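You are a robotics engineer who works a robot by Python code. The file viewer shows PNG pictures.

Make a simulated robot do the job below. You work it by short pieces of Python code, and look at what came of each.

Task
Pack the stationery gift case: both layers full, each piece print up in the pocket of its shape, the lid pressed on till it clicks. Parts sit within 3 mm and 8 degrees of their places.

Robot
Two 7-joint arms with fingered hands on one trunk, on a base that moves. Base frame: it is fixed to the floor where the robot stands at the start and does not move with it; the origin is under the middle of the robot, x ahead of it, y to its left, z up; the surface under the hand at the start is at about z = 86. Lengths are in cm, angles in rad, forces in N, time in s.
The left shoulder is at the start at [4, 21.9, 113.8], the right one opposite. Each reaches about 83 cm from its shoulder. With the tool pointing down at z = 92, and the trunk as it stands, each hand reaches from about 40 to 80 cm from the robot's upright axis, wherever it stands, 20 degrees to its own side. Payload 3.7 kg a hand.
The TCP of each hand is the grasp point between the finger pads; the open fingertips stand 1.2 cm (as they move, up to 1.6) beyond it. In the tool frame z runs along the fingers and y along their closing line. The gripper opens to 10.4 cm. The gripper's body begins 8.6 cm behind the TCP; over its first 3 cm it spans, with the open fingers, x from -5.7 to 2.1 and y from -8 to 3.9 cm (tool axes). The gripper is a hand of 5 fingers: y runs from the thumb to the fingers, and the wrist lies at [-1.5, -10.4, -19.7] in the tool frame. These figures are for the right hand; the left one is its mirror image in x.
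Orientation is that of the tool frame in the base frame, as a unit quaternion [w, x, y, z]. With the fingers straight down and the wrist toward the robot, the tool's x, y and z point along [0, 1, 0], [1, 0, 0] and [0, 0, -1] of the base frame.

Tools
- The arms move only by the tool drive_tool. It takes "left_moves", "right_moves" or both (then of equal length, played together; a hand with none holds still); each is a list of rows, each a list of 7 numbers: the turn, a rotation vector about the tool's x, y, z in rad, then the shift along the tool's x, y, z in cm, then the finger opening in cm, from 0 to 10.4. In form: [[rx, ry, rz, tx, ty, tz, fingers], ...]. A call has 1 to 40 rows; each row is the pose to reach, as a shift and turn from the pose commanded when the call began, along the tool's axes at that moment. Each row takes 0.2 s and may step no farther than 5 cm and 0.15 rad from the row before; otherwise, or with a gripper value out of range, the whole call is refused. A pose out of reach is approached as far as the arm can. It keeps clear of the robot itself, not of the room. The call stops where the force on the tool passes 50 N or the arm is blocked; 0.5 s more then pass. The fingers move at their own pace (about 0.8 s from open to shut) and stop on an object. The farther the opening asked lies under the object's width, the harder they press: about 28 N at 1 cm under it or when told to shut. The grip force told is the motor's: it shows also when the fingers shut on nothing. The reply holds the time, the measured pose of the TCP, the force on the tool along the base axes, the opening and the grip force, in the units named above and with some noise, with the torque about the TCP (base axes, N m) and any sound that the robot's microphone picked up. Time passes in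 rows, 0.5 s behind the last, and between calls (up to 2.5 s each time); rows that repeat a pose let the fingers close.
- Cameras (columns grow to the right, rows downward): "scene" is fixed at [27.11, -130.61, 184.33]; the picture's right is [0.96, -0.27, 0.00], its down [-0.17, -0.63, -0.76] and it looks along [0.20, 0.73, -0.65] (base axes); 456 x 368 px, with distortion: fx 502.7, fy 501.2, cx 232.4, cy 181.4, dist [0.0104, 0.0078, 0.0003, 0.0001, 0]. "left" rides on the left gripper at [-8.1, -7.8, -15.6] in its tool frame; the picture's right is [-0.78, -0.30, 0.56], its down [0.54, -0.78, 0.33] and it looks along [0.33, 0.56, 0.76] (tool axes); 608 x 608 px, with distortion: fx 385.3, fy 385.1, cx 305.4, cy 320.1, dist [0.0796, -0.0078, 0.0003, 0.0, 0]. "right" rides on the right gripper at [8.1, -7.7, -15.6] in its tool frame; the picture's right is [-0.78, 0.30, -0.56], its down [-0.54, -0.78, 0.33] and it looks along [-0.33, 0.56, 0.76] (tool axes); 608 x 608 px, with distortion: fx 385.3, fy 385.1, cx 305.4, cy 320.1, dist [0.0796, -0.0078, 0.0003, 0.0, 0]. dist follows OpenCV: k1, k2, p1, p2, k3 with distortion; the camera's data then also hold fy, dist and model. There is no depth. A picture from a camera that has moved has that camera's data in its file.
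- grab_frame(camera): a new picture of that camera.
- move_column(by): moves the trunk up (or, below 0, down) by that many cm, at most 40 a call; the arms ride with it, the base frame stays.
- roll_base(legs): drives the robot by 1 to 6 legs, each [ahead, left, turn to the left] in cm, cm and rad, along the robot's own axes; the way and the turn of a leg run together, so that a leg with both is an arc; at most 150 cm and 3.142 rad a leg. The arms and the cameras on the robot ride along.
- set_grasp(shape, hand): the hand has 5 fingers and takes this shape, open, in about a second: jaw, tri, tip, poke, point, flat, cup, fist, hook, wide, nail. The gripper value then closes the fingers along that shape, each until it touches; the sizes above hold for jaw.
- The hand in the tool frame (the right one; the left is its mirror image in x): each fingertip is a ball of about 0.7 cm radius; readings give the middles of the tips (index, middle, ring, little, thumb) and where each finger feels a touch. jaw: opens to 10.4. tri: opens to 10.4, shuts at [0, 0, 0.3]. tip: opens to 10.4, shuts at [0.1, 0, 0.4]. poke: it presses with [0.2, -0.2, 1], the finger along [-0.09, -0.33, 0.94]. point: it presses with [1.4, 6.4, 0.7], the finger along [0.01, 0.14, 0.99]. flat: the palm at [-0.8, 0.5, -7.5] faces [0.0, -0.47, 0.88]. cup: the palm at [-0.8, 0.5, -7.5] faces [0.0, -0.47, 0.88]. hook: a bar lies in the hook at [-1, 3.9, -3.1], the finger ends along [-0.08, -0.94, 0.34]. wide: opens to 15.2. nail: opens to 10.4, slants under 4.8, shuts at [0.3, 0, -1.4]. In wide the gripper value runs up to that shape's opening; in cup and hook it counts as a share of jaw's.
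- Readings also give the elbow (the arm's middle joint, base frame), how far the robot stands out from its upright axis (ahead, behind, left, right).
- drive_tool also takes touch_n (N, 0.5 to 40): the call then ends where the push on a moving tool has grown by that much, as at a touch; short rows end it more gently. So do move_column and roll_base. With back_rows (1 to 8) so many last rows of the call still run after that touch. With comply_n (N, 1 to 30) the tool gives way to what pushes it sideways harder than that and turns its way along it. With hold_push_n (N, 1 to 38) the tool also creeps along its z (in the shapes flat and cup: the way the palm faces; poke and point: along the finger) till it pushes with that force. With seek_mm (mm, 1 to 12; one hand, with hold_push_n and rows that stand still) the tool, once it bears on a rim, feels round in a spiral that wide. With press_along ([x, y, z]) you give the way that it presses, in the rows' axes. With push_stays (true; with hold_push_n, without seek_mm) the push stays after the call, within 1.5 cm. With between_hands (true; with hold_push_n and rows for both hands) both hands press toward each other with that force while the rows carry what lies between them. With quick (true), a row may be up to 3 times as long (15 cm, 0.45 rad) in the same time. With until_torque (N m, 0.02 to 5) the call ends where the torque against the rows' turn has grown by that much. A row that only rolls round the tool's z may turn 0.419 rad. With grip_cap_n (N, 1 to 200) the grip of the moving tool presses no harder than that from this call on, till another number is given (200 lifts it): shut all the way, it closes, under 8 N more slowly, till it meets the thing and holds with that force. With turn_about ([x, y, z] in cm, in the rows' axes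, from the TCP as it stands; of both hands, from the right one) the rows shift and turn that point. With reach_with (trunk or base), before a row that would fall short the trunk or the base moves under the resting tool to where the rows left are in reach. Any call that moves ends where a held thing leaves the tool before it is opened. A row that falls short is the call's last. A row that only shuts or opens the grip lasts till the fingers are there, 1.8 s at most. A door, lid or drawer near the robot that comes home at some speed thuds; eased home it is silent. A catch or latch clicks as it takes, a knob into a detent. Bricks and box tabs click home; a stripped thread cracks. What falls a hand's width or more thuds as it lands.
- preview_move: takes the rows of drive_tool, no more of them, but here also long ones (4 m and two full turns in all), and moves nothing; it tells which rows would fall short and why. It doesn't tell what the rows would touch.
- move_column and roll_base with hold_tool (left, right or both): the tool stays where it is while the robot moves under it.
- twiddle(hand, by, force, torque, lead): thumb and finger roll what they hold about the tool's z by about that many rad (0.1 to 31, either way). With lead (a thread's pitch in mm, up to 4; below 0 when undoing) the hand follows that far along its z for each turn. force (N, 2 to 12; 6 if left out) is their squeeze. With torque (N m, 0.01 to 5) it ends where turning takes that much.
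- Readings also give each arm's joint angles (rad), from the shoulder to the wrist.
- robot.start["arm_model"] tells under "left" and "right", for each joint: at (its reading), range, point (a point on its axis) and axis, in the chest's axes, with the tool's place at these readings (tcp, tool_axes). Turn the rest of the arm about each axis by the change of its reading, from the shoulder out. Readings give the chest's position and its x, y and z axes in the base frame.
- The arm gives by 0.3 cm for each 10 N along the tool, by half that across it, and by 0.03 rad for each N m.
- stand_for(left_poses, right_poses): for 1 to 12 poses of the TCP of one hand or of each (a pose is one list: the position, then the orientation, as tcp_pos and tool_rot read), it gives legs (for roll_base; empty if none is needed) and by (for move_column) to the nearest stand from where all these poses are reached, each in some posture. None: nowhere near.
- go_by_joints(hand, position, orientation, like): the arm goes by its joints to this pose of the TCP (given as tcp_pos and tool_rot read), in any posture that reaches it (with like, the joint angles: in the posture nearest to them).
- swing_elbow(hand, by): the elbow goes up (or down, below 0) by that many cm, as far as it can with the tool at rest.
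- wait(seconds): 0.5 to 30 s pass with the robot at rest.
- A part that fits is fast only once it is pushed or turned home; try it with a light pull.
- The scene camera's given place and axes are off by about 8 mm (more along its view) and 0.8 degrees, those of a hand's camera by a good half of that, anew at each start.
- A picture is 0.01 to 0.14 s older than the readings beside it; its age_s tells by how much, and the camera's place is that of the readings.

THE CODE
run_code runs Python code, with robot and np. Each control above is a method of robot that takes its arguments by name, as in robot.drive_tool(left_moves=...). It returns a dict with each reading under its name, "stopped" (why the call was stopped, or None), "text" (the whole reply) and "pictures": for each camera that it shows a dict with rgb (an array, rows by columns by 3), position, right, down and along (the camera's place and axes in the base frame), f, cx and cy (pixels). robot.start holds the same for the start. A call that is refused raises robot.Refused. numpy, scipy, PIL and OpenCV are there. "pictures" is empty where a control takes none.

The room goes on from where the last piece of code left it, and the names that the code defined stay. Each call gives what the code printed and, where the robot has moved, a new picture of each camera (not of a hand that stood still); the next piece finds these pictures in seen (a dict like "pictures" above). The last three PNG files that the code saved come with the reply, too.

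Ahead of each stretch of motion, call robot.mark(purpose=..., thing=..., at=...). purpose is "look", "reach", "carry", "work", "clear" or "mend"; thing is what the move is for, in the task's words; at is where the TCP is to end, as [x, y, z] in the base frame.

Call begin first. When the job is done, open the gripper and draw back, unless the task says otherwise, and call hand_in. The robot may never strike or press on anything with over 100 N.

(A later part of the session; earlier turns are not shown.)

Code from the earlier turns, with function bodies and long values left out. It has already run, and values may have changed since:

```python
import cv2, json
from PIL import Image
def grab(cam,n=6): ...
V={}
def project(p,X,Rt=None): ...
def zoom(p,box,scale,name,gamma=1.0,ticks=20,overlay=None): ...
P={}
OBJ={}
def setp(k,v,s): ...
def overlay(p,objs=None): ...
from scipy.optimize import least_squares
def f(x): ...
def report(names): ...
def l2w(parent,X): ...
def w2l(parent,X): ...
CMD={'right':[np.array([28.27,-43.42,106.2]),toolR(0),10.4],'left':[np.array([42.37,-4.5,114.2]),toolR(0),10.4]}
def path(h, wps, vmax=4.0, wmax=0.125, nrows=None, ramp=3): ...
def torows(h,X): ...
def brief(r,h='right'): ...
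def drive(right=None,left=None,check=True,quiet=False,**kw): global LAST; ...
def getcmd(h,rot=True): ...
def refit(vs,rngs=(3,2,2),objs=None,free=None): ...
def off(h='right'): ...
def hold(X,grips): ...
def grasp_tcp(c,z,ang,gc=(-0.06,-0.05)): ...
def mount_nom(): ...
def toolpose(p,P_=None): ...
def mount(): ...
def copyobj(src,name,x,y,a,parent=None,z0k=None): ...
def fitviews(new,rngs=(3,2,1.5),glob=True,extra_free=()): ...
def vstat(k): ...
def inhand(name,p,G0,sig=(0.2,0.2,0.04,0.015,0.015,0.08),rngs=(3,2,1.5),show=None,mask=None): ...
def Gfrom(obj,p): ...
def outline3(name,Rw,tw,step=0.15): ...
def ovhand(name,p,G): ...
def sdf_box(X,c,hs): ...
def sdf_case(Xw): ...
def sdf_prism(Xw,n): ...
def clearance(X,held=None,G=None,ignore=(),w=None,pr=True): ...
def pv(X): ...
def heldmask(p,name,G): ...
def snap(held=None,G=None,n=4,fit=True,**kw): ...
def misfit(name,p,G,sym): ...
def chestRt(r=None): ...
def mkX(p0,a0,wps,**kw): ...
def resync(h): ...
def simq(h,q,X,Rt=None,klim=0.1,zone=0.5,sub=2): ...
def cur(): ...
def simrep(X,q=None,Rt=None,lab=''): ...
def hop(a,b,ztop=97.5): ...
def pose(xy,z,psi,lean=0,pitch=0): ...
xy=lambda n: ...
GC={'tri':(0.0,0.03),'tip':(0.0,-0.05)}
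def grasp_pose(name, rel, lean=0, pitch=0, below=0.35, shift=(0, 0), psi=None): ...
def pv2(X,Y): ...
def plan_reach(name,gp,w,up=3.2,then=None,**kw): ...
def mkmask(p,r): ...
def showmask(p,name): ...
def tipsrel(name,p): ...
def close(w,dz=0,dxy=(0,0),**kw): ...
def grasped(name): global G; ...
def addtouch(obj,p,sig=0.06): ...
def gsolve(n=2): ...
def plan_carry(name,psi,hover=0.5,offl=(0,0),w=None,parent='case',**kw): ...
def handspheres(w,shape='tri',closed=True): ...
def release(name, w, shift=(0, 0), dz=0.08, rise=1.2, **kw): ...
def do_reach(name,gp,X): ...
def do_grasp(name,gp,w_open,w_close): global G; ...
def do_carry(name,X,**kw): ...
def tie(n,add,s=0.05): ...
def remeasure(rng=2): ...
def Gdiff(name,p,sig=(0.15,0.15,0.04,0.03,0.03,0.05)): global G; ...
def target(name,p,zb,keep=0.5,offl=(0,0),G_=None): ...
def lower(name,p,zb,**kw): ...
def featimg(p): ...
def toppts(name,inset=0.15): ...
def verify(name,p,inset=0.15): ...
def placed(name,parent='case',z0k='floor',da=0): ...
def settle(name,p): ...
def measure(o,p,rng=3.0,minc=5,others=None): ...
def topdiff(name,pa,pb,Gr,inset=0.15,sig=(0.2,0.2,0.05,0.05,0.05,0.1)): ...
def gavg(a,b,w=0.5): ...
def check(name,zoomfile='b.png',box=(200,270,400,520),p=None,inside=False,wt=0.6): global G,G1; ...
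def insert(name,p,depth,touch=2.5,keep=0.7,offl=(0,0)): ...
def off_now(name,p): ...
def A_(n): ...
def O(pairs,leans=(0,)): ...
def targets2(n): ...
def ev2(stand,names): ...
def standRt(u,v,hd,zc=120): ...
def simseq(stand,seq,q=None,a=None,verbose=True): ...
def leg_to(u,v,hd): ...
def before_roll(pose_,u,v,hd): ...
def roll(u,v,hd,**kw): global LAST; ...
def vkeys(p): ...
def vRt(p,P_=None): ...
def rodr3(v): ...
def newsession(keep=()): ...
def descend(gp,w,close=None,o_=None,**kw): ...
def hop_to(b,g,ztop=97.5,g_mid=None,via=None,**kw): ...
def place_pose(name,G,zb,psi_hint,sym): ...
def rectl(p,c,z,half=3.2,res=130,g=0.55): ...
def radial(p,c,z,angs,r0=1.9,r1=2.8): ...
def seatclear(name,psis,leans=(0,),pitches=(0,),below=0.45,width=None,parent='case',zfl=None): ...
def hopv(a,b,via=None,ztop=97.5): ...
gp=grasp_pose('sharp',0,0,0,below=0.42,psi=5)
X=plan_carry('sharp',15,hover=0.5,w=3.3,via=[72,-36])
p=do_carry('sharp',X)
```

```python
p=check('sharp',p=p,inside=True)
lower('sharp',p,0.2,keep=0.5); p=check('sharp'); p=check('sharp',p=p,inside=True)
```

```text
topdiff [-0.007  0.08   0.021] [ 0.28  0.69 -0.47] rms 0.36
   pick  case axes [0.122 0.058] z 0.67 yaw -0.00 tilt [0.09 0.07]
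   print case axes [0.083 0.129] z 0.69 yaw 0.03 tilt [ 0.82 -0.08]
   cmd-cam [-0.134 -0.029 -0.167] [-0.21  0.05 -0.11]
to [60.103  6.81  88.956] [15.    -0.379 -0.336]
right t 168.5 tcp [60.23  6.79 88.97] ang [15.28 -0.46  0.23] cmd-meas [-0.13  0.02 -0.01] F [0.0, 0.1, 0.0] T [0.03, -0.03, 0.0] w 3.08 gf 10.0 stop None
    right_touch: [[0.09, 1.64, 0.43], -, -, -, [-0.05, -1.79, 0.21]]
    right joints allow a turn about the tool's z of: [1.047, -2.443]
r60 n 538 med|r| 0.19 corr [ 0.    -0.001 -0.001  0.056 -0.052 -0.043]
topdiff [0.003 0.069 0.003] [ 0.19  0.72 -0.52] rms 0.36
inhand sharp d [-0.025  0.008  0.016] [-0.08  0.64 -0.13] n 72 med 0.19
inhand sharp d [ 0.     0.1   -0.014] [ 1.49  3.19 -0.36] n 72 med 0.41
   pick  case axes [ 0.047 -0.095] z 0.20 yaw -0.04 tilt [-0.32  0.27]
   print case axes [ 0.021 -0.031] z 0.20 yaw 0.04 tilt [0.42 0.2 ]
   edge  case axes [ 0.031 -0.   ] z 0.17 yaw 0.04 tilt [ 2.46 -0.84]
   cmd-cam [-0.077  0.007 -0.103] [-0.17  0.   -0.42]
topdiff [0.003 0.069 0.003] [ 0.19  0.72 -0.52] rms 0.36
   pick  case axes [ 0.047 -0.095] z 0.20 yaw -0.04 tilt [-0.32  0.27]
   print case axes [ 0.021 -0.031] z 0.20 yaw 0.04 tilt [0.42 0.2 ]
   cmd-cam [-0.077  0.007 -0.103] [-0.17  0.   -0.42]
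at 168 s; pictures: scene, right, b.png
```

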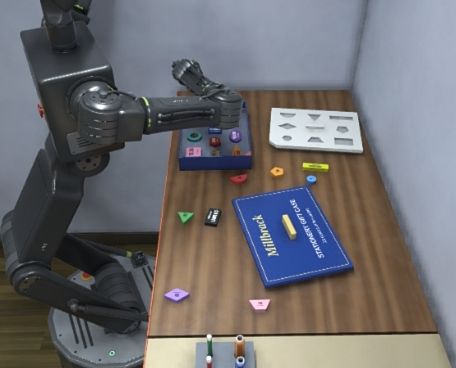

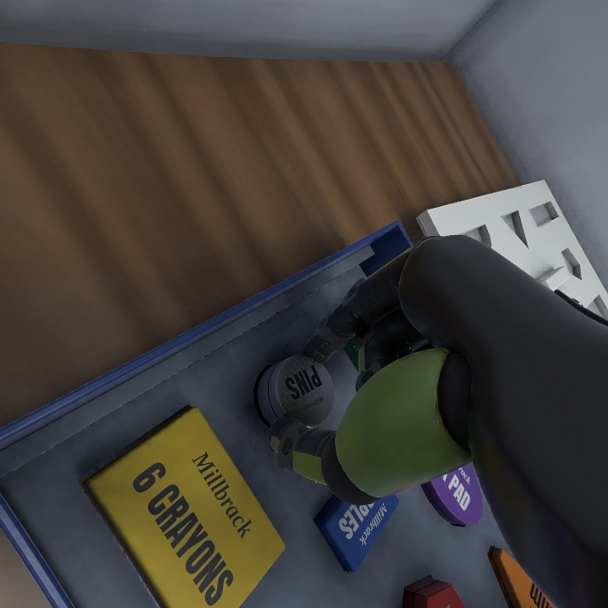

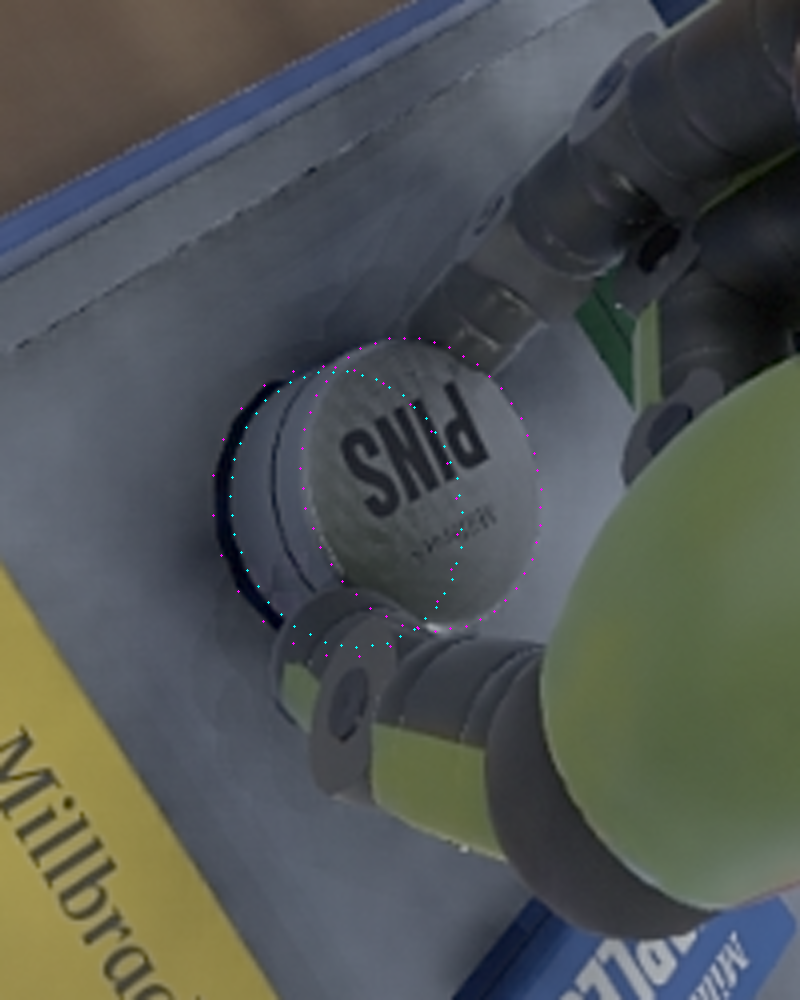

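```python
insert('sharp',p,0.42,keep=0.8); p=check('sharp',inside=True)
```

```text
shift [-0.01   0.028] [-0.07  0.08 -0.21] down 0.6
right t 169.6 tcp [60.08  6.74 88.43] ang [15.11 -0.32 -0.53] cmd-meas [ 0.01  0.1  -0.08] F [0.2, -0.3, 0.1] T [-0.01, 0.02, 0.01] w 3.08 gf 9.5 stop None
    right_touch: [[0.14, 1.63, 0.43], -, -, -, [0.09, -1.76, 0.24]]
    right joints allow a turn about the tool's z of: [1.047, -2.443]
r61 n 510 med|r| 0.30 corr [ 0.    -0.    -0.001  0.124 -0.071 -0.059]
topdiff [-0.009  0.078  0.011] [ 0.2   0.75 -0.64] rms 0.34
   pick  case axes [ 0.004 -0.049] z -0.32 yaw 0.03 tilt [-0.84 -0.04]
   print case axes [-0.036  0.018] z -0.31 yaw -0.02 tilt [-0.06 -0.11]
   cmd-cam [-0.036 -0.014 -0.178] [-0.2  -0.08 -0.05]
at 170 s; pictures: scene, right, b.png
```

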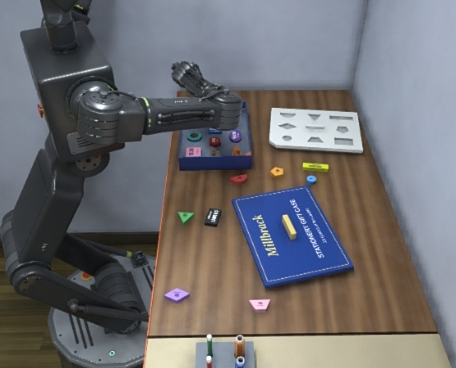

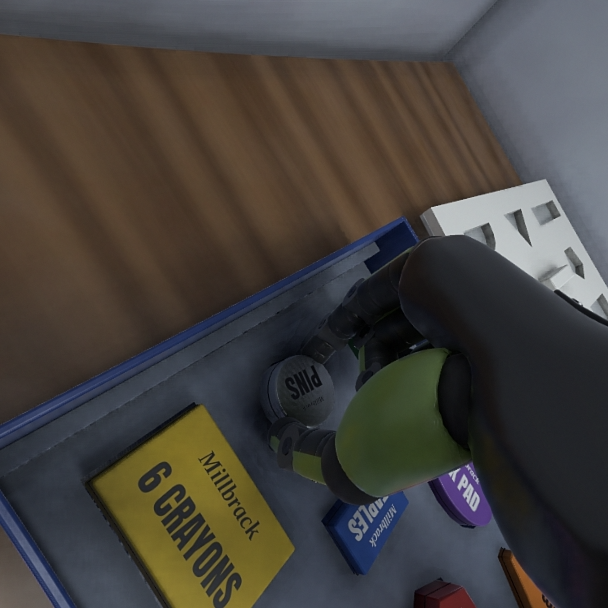

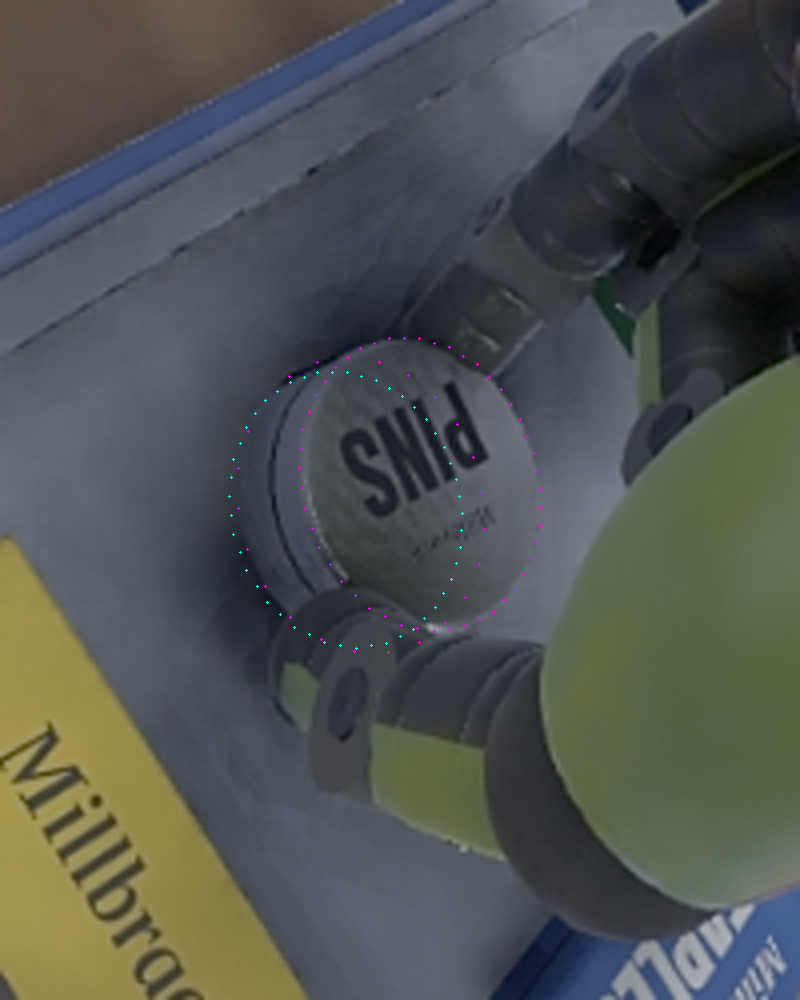

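```python
release('sharp',4.0,rise=2.0,dz=-0.05); p=snap(); settle('sharp',p)
```

```text
right t 171.5 tcp [60.02  6.76 90.25] ang [15.11 -0.32 -0.53] cmd-meas [0.07 0.08 0.05] F [-0.4, -0.1, 0.6] T [0.0, 0.01, 0.01] w 3.93 gf 0.1 stop None
    right joints allow a turn about the tool's z of: [1.047, -2.618]
r62 n 501 med|r| 0.12 corr [ 0.001 -0.     0.    -0.063  0.113  0.092]
verify sharp xyz [-0.02  0.02 -0.01] tilt,yaw [-0.  -0.  -0.7] rms 0.43
sharp@     x -0.05 y 10.06 a 24.3 h 1.67 dims [3.45]
p_sharp    x -0.00 y 10.04 a -0.0 h 1.10 dims [3.65]
at 172 s; pictures: scene, right, b.png
```

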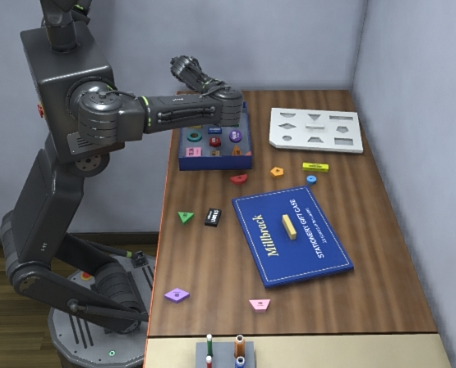

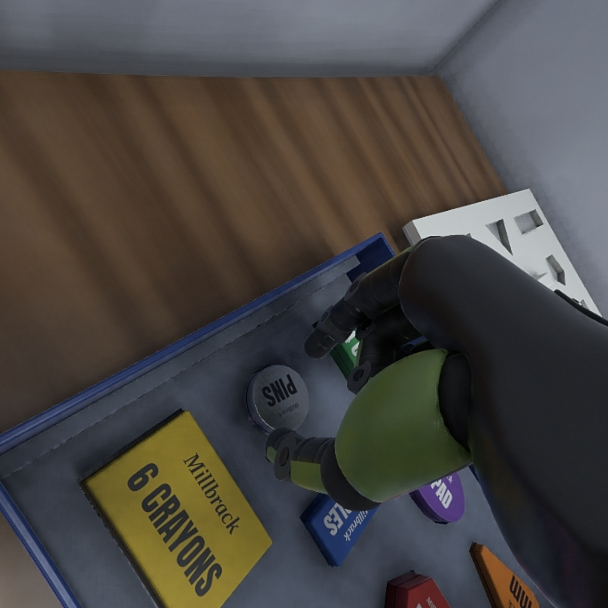

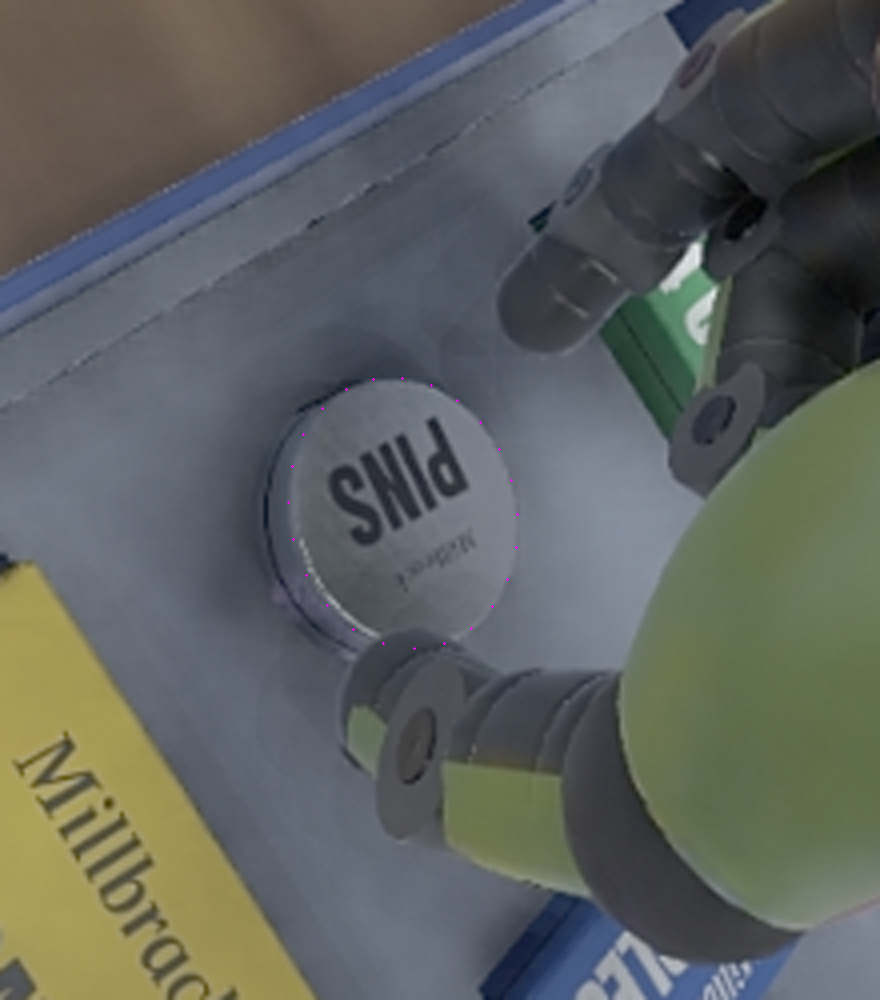

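```python
report(['tray','trayh','case','lid','lidh']+[n for n in OBJ if OBJ[n].get('parent')=='tray' and n!='trayh'])
print(OBJ['tray'],OBJ['trayh'])
c=l2w('tray',[[0,0,3.0]])
for k,p_ in V.items():
    try:
        u=project(p_,c,vRt(p_))[0]; R_,t_=vRt(p_); d=np.linalg.norm(t_-c[0])
        vis=0<=u[0]<608 and 0<=u[1]<608 and ((c[0]-t_)@R_)[2]>0
        if vis: print(k,p_['cam'],u.round(0),'d %.0f'%d,w2l('tray',t_).round(0),'masked' if p_.get('hmask') is not None and p_['hmask'][int(u[1]),int(u[0])] else '')
    except Exception as e: print(k,e)
```

```text
tray       x 90.00 y -8.32 a -21.4 h 2.49 dims [29.01 21.01  2.31]
trayh      x 0.00 y 0.00 a 0.0 h 1.10 dims [6.3 1.1]
case       x 57.74 y -2.92 a -13.7 h 5.27 dims [21.8 29.8]
lid        x 65.72 y -48.94 a -0.8 h 2.42 dims [22.42 30.49]
lidh       x 0.00 y 0.00 a 0.0 h 2.20 dims [1.2 7. ]
p_half     x -8.94 y 6.40 a -90.0 h 2.49 dims [5.39 2.76]
p_tri      x -0.01 y 6.59 a -90.0 h 2.49 dims [4.79 4.16]
p_high     x 8.92 y 6.58 a 0.1 h 2.49 dims [7.8  2.19]
p_rhomb    x -8.93 y -0.00 a 0.0 h 2.49 dims [6.37 3.81]
p_pent     x 8.93 y -0.01 a -90.0 h 2.49 dims [2.22]
p_blue     x -8.93 y -6.60 a -0.0 h 2.49 dims [2.95]
p_trap     x 0.01 y -6.51 a 89.9 h 2.49 dims [5.29 2.51 2.78]
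p_leads    x 8.92 y -6.60 a 0.0 h 2.49 dims [5.79 3.59]
{'name': 'tray', 'shape': 'cut', 'kind': 'solid', 'parent': None, 'bottom': False, 'dk': ['tray.d0', 'tray.d1', 'tray.d2'], 'hk': 'tray.h'} {'name': 'trayh', 'shape': 'rect', 'kind': 'solid', 'parent': 'tray', 'bottom': False, 'dk': ['trayh.d0', 'trayh.d1'], 'hk': 'trayh.h', 'z0k': 'tray.h', 'skip': True}
scene0 scene [314. 126.] d 167 [ -14. -137.   98.] 
left0 left [322. 153.] d 69 [-50. -24.  43.] 
l1 left [386. 183.] d 83 [-55. -21.  61.] 
r4 right [225. 226.] d 71 [-32. -61.  23.] 
r5 right [354.  31.] d 43 [-40.  -3.  19.] 
r6 right [359.  26.] d 43 [-40.  -3.  19.] 
r7 right [371.  18.] d 43 [-40.  -3.  18.] 
r8 right [324.  83.] d 45 [-40.  -3.  24.] 
r12 right [540. 431.] d 43 [-33. -23.  17.] masked
r13 right [549. 429.] d 43 [-33. -23.  16.] masked
r14 right [524. 430.] d 43 [-33. -23.  18.] masked
r21 right [535. 240.] d 80 [-36. -69.  18.] 
r22 right [558. 233.] d 79 [-36. -69.  15.] 
r23 right [517. 522.] d 41 [-36. -15.  16.] masked
r24 right [529. 531.] d 40 [-36. -15.  15.] masked
r25 right [500. 524.] d 41 [-35. -15.  17.] masked
r26 right [531. 256.] d 85 [-44. -71.  17.] 
r27 right [552. 251.] d 84 [-44. -71.  14.] 
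l2 left [435. 259.] d 77 [-36. -21.  68.] 
r59 right [550. 283.] d 47 [-44.   5.  19.] masked
r60 right [552. 280.] d 47 [-44.   5.  18.] 
r61 right [556. 278.] d 47 [-44.   5.  17.] 
r62 right [535. 286.] d 48 [-44.   5.  19.] masked
at 172 s; pictures: none, as the robot has not moved
```

```python
def crop(p_,X,half,scale,objs=None,g=1.3):
    u=project(p_,np.array([X]),vRt(p_))[0]; H,W=p_['img'].shape[:2]
    x0=int(np.clip(u[0]-half,0,W-2*half)); y0=int(np.clip(u[1]-half,0,H-2*half))
    return zoom(p_,(x0,y0,x0+2*half,y0+2*half),scale,None,g,0,None if objs is None else overlay(p_,objs))
c=l2w('tray',[0,0,3.0])
ims=[crop(V[k],c,40,6,None,1.6) for k in('r4','r8','r5','r60','r21','l1')]
Image.fromarray(np.vstack([np.hstack(ims[:3]),np.hstack(ims[3:])])).save('a.png')
pl=grab('left',8); zoom(pl,(250,150,560,400),4,'b.png',1.0,20)
zoom(V['r4'],(100,150,340,310),5,'c.png',1.0,20)
```

```text
at 172 s; pictures: a.png, b.png, c.png
```

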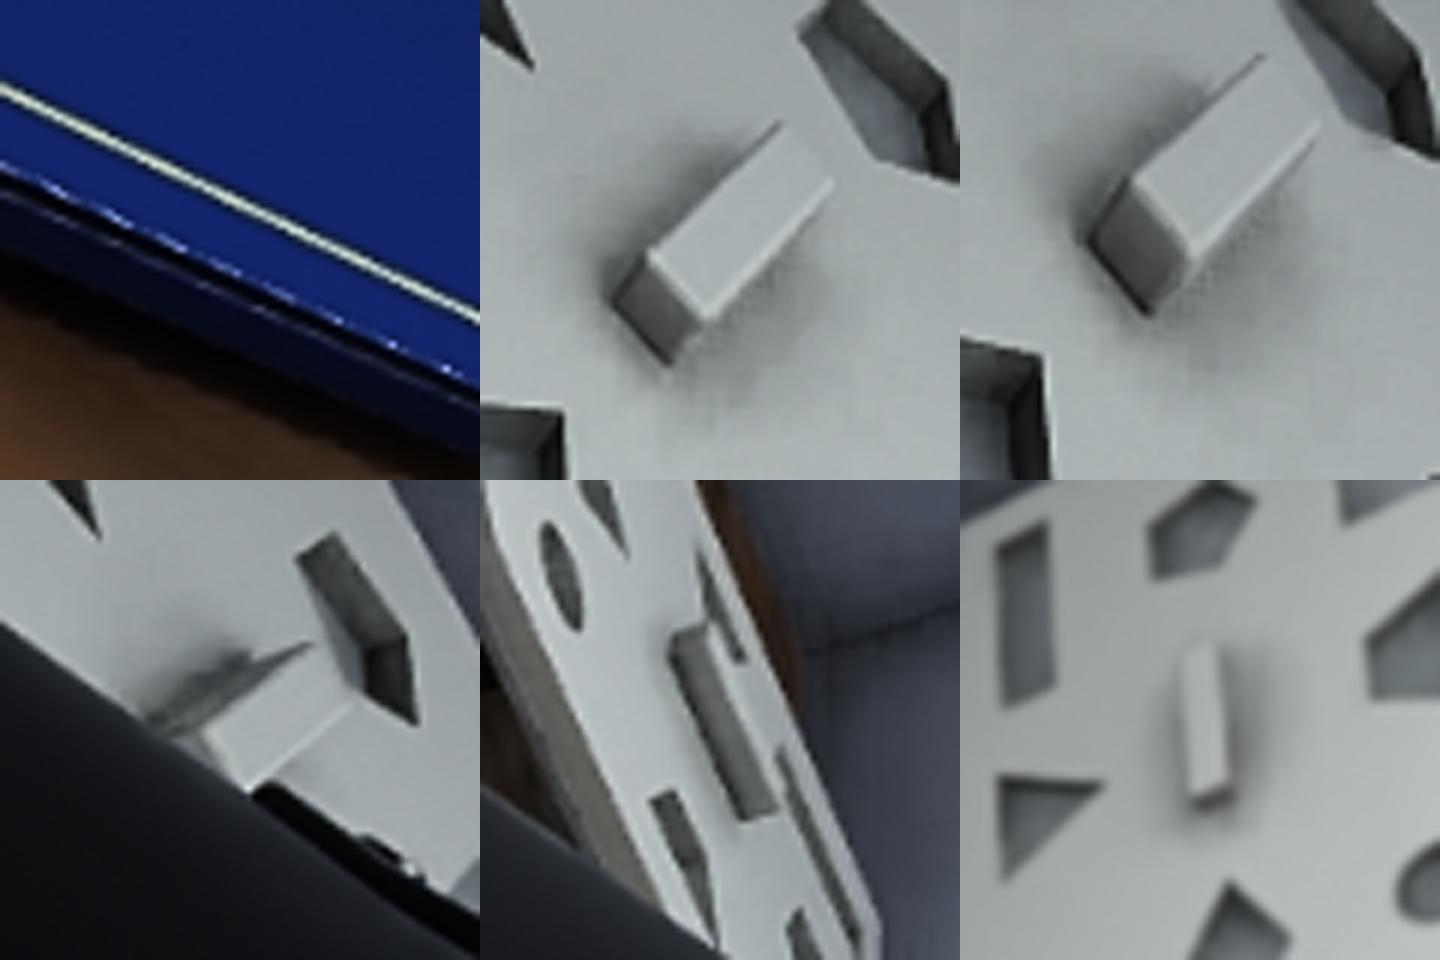

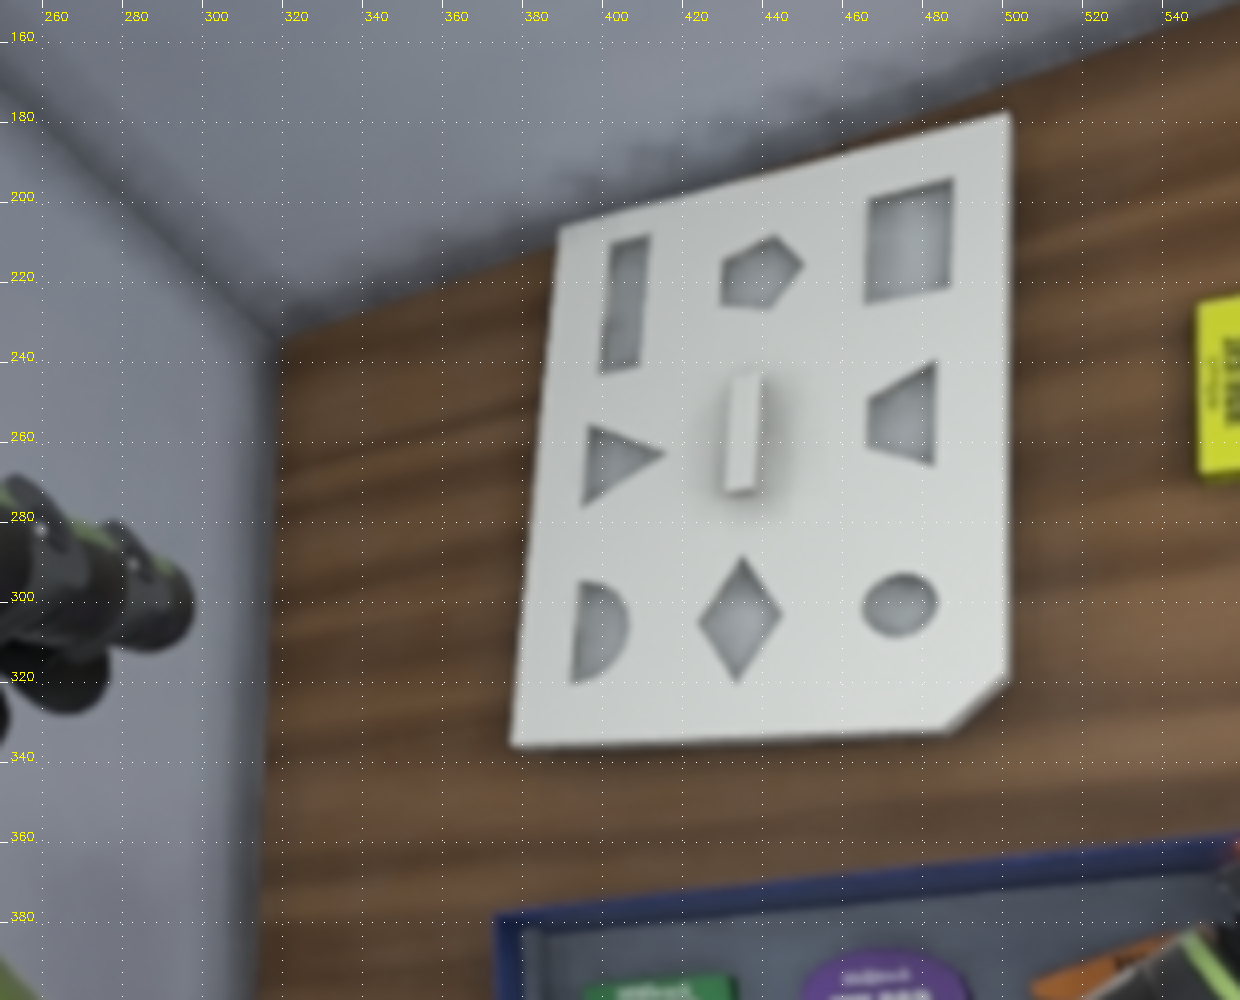

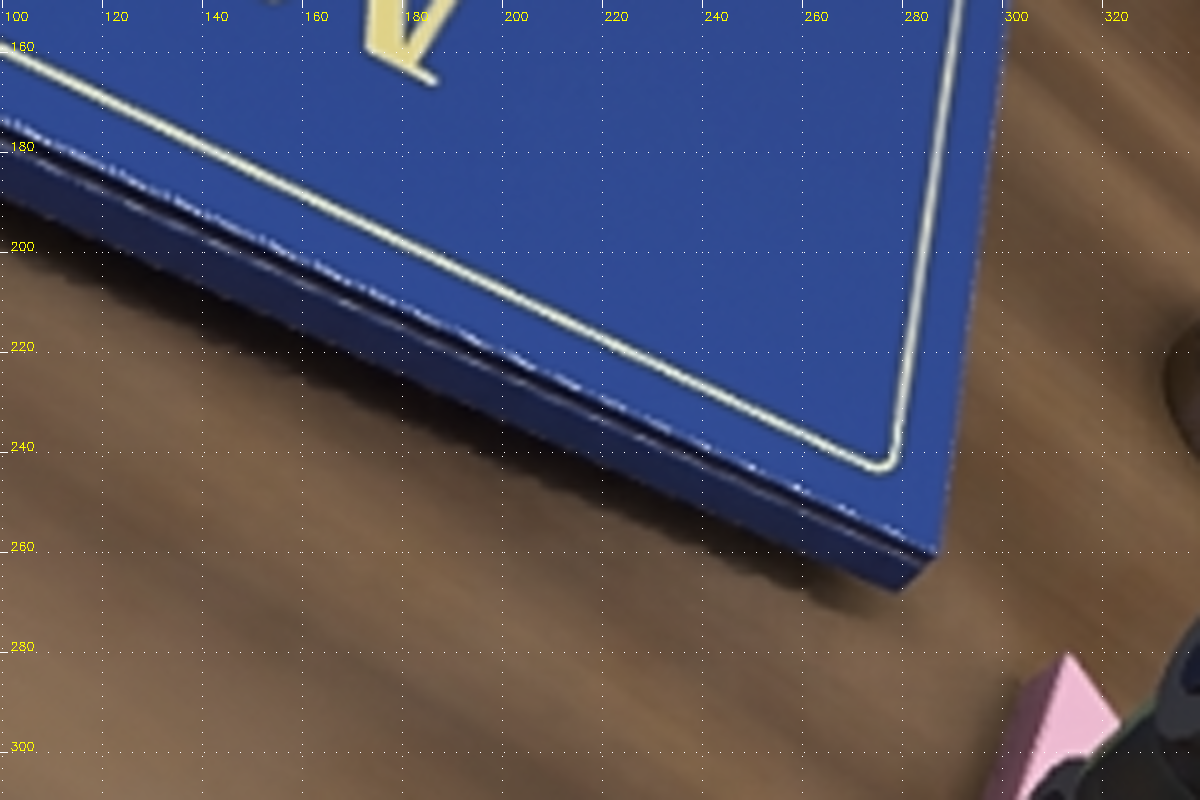

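```python
def cropbox(p_,X,half):
    u=project(p_,np.array([X]),vRt(p_))[0]; H,W=p_['img'].shape[:2]
    return int(np.clip(u[0]-half,0,W-2*half)),int(np.clip(u[1]-half,0,H-2*half))
c=l2w('tray',[0,0,3.0])
def px(k,i,x,y):
    x0,y0=cropbox(V[k],c,40); return np.array([x0+(x-480*(i%3)+0.5)/6-0.5,y0+(y-480*(i//3)+0.5)/6-0.5])
# corners: (sx,sy,top)
obs=[('r8',1,(-1,1,1),648,252),('r8',1,(-1,-1,1),703,324),('r8',1,(1,1,1),782,121),('r8',1,(1,-1,1),837,182),('r8',1,(-1,1,0),611,301),('r8',1,(-1,-1,0),668,366),
     ('r5',2,(-1,1,1),1131,178),('r5',2,(-1,-1,1),1190,260),('r5',2,(1,1,1),1263,55),('r5',2,(1,-1,1),1321,126),('r5',2,(-1,1,0),1087,239),('r5',2,(-1,-1,0),1151,317),
     ('r60',3,(-1,1,1),203,735),('r60',3,(1,1,1),315,643),('r60',3,(1,-1,1),360,703),
     ('r21',4,(-1,-1,0),667,656),('r21',4,(1,-1,0),739,822),('r21',4,(1,-1,1),768,816),('r21',4,(-1,-1,1),693,646),('r21',4,(-1,1,1),706,622)]
def rr(x):
    out=[]
    for k,i,(sx,sy,t),u,v in obs:
        Xw=l2w('tray',[x[0]+sx*x[2]/2,x[1]+sy*x[3]/2,P['tray.h']+t*x[4]]); out+=list(project(V[k],Xw[None],vRt(V[k]))[0]-px(k,i,u,v))
    return np.array(out)
s=least_squares(rr,[0,0,6,1.2,1.2],loss='soft_l1'); print(s.x.round(2),s.fun.round(1))
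print(P['tray.h'],P['zt'],P['case.a'],P['case.x'],P['case.y'])
print([ (k,round(P[k],3)) for k in P if k.startswith(('case','rim','ledge','ins','floor','key','wall'))])
print([ (n,OBJ[n]['kind'],OBJ[n].get('parent')) for n in OBJ if not n.endswith('_g')])
```

```text
[ 0.15 -0.    5.94  1.24  0.98] [-0.2  0.4  0.1 -0.7  0.3  0.1 -0.4  0.2  0.   0.6 -0.1  0.4 -0.2 -0.   0.4 -0.6  0.3  0.  -0.1  0.3 -0.4  0.9 -0.7  0.5 -0.5 -1.8 -0.6 -0.2 -2.2  0.4 -0.1
  0.6  0.3  1.   2.1  0.2  2.2  0.   0.6  0.4]
2.4949561727966834 86.192757777244 -0.23923424920027234 57.73876983135319 -2.917232878569785
[('case.x', np.float64(57.739)), ('case.y', np.float64(-2.917)), ('case.a', np.float64(-0.239)), ('case.d0', np.float64(21.8)), ('case.d1', np.float64(29.8)), ('case.h', np.float64(5.27)), ('ins.h', np.float64(1.099)), ('floor', np.float64(0.4)), ('rim.x', np.float64(-0.016)), ('rim.y', np.float64(0.118)), ('rim.a', np.float64(0.0)), ('rim.d0', np.float64(21.186)), ('rim.d1', np.float64(29.474)), ('rim.h', np.float64(5.176))]
[('crayons', 'solid', None), ('leads', 'solid', None), ('tri', 'solid', None), ('drop', 'solid', None), ('ink', 'solid', None), ('clips', 'solid', None), ('half', 'solid', None), ('pent', 'solid', None), ('blue', 'solid', None), ('high', 'solid', None), ('tape', 'solid', None), ('staples', 'solid', None), ('stamp', 'solid', None), ('rhomb', 'solid', None), ('hex', 'solid', None), ('trap', 'solid', None), ('sharp', 'solid', None), ('notes', 'solid', None), ('lid', 'solid', None), ('tray', 'solid', None), ('p_crayons', 'pocket', 'case'), ('p_tape', 'pocket', 'case'), ('p_notes', 'pocket', 'case'), ('p_sharp', 'pocket', 'case'), ('p_staples', 'pocket', 'case'), ('p_hex', 'pocket', 'case'), ('p_stamp', 'pocket', 'case'), ('p_clips', 'pocket', 'case'), ('p_ink', 'pocket',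 'case'), ('p_drop', 'pocket', 'case'), ('p_half', 'pocket', 'tray'), ('p_tri', 'pocket', 'tray'), ('p_high', 'pocket', 'tray'), ('p_rhomb', 'pocket', 'tray'), ('p_pent', 'pocket', 'tray'), ('p_blue', 'pocket', 'tray'), ('p_trap', 'pocket', 'tray'), ('p_leads', 'pocket', 'tray'), ('lidh', 'solid', 'lid'), ('trayh', 'solid', 'tray'), ('hex@', 'solid', 'case'), ('drop@', 'solid', 'case'), ('crayons@', 'solid', 'case'), ('rim', 'pocket', 'case'), ('ink@', 'solid', 'case'), ('clips@', 'solid', 'case'), ('tape@', 'solid', 'case'), ('staples@', 'solid', 'case'), ('stamp@', 'solid', 'case'), ('notes@', 'solid', 'case'), ('sharp@', 'solid', 'case'), ('case', 'solid', None)]
at 172 s; pictures: none, as the robot has not moved
```

```python
setp('trayh.d0',6.0,0.1); setp('trayh.d1',1.2,0.05); setp('trayh.h',1.0,0.15); setp('trayh.x',0,0.02); setp('trayh.y',0,0.02); setp('trayh.a',0,1e-3)
def cropl(k,par,X,half,scale,g=0.7,pts=None):
    p_=V[k]; Xw=l2w(par,X); x0,y0=cropbox(p_,Xw,half)
    ov=None if pts is None else [(project(p_,l2w(par,q),vRt(p_)),col) for q,col in pts]
    im=zoom(p_,(x0,y0,x0+2*half,y0+2*half),scale,None,g,0,ov); cv2.putText(im,k+' '+str(w2l(par,vRt(p_)[1]).round(0)),(5,18),0,0.55,(255,255,0),1); return im
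def rectpts(hx,hy,z,n=60):
    t=np.linspace(-1,1,n); o=np.ones(n)
    return np.c_[np.r_[t*hx,t*hx,o*hx,-o*hx],np.r_[o*hy,-o*hy,t*hy,t*hy],np.full(4*n,z)]
pts=[(rectpts(10.6,14.6,5.25),(255,0,0)),(rectpts(10.9,14.9,5.25),(0,255,0))]
ims=[cropl('r56','case',[-10.7,-14.7,5.2],40,6,0.7,pts),cropl('r45','case',[-10.7,14.7,5.2],40,6,0.7,pts),cropl('r62','case',[10.7,14.7,5.2],40,6,0.6,pts),
     cropl('r62','case',[-9.7,14.7,5.2],40,6,0.6,pts),cropl('r56','case',[-10.7,14.7,5.2],40,6,0.7,pts),cropl('r50','case',[-8,-14.7,5.2],40,6,0.6,pts)]
Image.fromarray(np.vstack([np.hstack(ims[:3]),np.hstack(ims[3:])])).save('a.png')
ims=[cropl('r50','tray',[-13.5,-9.5,2.0],40,6,1.0),cropl('r46','tray',[14.5,-10.5,2.0],40,6,1.0),cropl('r62','tray',[-14.5,10.5,2.0],40,6,1.0),
     cropl('r39','tray',[14.5,-10.5,2.0],40,6,1.0),cropl('r21','tray',[-14.5,-9.5,2.0],40,6,0.7),cropl('r27','tray',[-10.5,-9.5,2.0],40,6,0.7)]
Image.fromarray(np.vstack([np.hstack(ims[:3]),np.hstack(ims[3:])])).save('b.png')
```

```text
at 172 s; pictures: a.png, b.png
```

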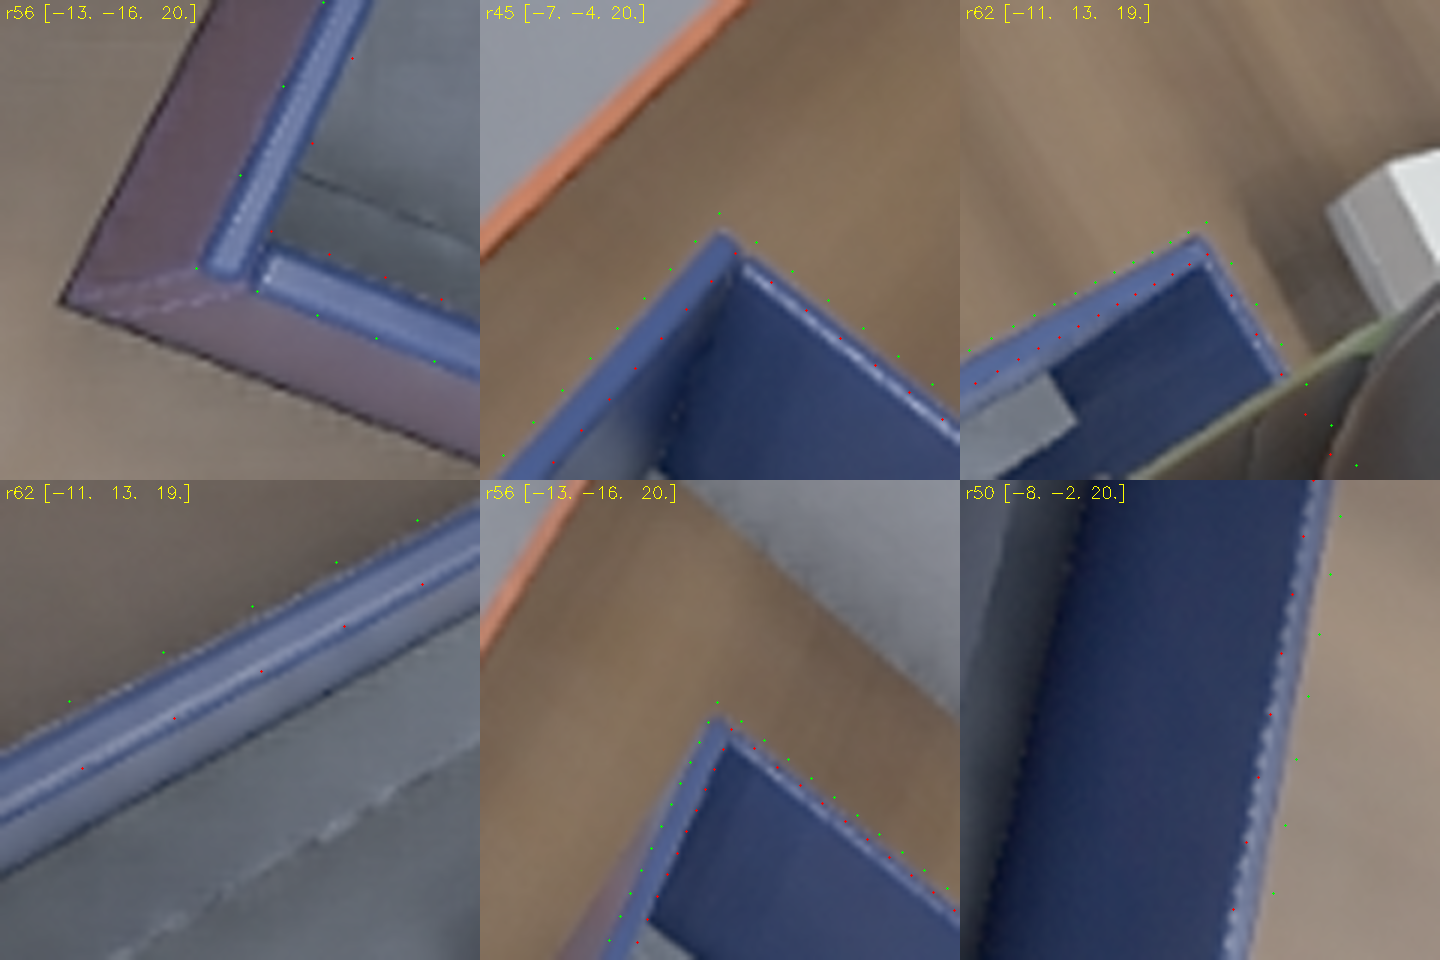

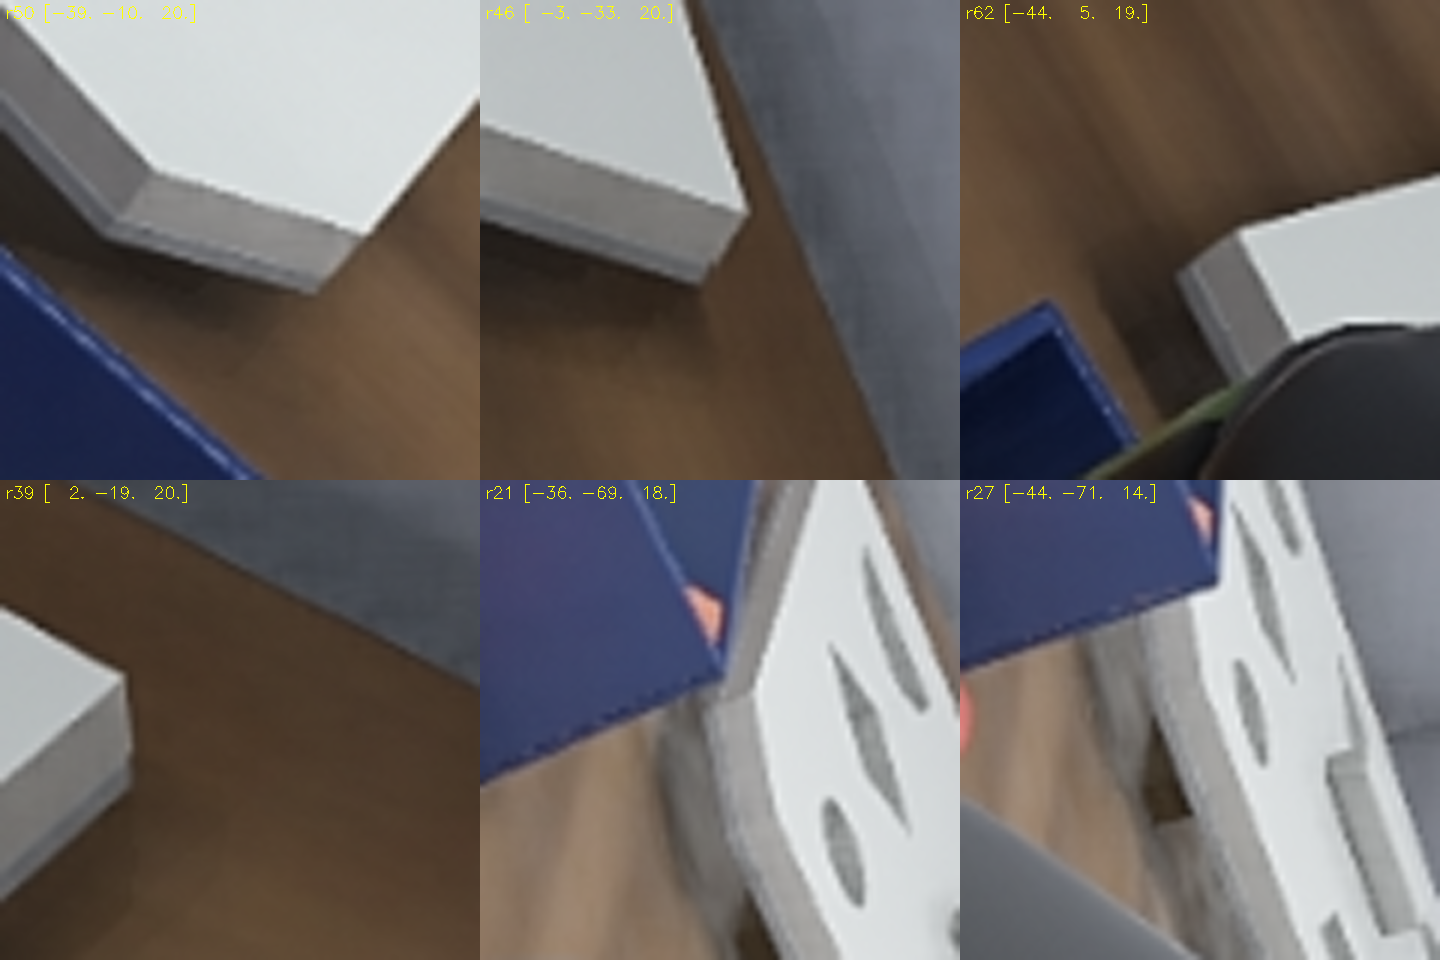

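```python
from scipy.ndimage import gaussian_filter1d
from scipy.signal import find_peaks
def wallrays(k,par,axis,sgn,d0,z0,span=(-8,8),half=2.5,thr=6,minn=12):
    p_=V[k]; Rt=vRt(p_); C=w2l(par,Rt[1]); cd=C[axis]*sgn; cz=C[2]
    v=np.array([d0-cd,z0-cz]); L=np.linalg.norm(v); v/=L; n=np.array([-v[1],v[0]])
    s=np.arange(-half,half,0.01); t=np.linspace(span[0],span[1],120)
    X=np.zeros((len(t),len(s),3)); X[...,axis]=sgn*(d0+s*n[0]); X[...,2]=z0+s*n[1]; X[...,1-axis]=t[:,None]
    W=l2w(par,X); Y=(W-Rt[1])@Rt[0]; uv=project(p_,W,Rt); H,Wd=p_['img'].shape[:2]
    ok=(Y[...,2]>0)&(np.abs(Y[...,:2]/Y[...,2:]).max(-1)<0.85)&(uv[...,0]>1)&(uv[...,0]<Wd-2)&(uv[...,1]>1)&(uv[...,1]<H-2)
    m=p_.get('mask')
    if m is not None: ok&=~m[np.clip(np.round(uv[...,1]).astype(int),0,H-1),np.clip(np.round(uv[...,0]).astype(int),0,Wd-1)]
    mid=np.abs(s)<0.7; rows=ok[:,mid].all(1)
    if rows.sum()<minn: return None
    im=cv2.remap(np.sqrt(np.clip(p_['img'],0,255)*255).astype(np.float32),uv[...,0].astype(np.float32),uv[...,1].astype(np.float32),cv2.INTER_CUBIC)
    im[~ok]=np.nan
    with np.errstate(all='ignore'):
        import warnings; warnings.simplefilter('ignore'); pr=np.nanmedian(im[rows],0)
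    return dict(k=k,c=np.array([cd,cz]),p0=np.array([d0,z0]),n=n,s=s,pr=pr,L=L,rows=rows.sum())
def paint(ws,d0,z0,half=(1.2,1.2),res=100):
    dd,zz=np.meshgrid(d0+np.arange(-half[0],half[0],1/res),z0-np.arange(-half[1],half[1],1/res)); out=[]
    for w in ws:
        v=w['p0']-w['c']; v/=np.linalg.norm(v); a=(dd-w['c'][0])*w['n'][0]+(zz-w['c'][1])*w['n'][1]; b=(dd-w['c'][0])*v[0]+(zz-w['c'][1])*v[1]
        ss=a/b*w['L']; im=np.stack([np.interp(ss,w['s'],np.nan_to_num(w['pr'][:,c])) for c in range(3)],-1)
        im=np.clip(im*1.3,0,255).astype(np.uint8); im[::20,::20]=(255,255,0); im[int(half[1]*res)-2:int(half[1]*res)+3,int(half[0]*res)]=(255,0,0); im[int(half[1]*res),int(half[0]*res)-2:int(half[0]*res)+3]=(255,0,0)
        cv2.putText(im,'%s %d'%(w['k'],w['rows']),(3,12),0,0.45,(255,255,255),1); out.append(im)
    return out
cand=['r8','r11','r14','r17','r20','r25','r30','r33','r38','r45','r50','r56','r62']
cand=[k for k in cand if k in V]; rowsim=[]
for axis,sgn,d0 in((0,-1,10.6),(0,1,10.6),(1,-1,14.6),(1,1,14.6)):
    ws=[w for w in(wallrays(k,'case',axis,sgn,d0,5.1,span=(-12,12) if axis==0 else(-9,8)) for k in cand) if w]
    ws.sort(key=lambda w:np.arctan2(w['c'][0]-d0,w['c'][1]-5.1)); print(axis,sgn,[(w['k'],w['c'].round(1).tolist(),w['rows']) for w in ws])
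    if len(ws)>6: ws=[ws[i] for i in np.linspace(0,len(ws)-1,6).round().astype(int)]
    ims=paint(ws,d0,5.1); ims+=[np.zeros_like(ims[0])]*(6-len(ims)); rowsim.append(np.hstack(ims))
Image.fromarray(np.vstack(rowsim)).save('a.png')
```

```text
0 -1 [('r45', [6.9, 20.0], np.int64(61)), ('r38', [12.3, 19.4], np.int64(113)), ('r56', [13.2, 20.3], np.int64(120)), ('r17', [14.4, 18.5], np.int64(30)), ('r20', [14.8, 19.0], np.int64(61))]
0 1 [('r30', [-4.5, 15.1], np.int64(12)), ('r50', [-7.7, 19.7], np.int64(88)), ('r25', [-4.5, 17.5], np.int64(13)), ('r45', [-6.9, 20.0], np.int64(15)), ('r14', [-3.5, 18.1], np.int64(24)), ('r8', [-7.5, 24.3], np.int64(84))]
1 -1 [('r8', [-4.8, 24.3], np.int64(28)), ('r50', [2.0, 19.7], np.int64(20)), ('r56', [16.3, 20.3], np.int64(64)), ('r14', [16.1, 18.1], np.int64(68))]
1 1 [('r14', [-16.1, 18.1], np.int64(77)), ('r56', [-16.3, 20.3], np.int64(120)), ('r25', [-7.5, 17.5], np.int64(95)), ('r30', [1.3, 15.1], np.int64(81)), ('r45', [-4.3, 20.0], np.int64(76)), ('r17', [0.6, 18.5], np.int64(13)), ('r62', [13.3, 19.2], np.int64(120))]
at 172 s; pictures: a.png
```

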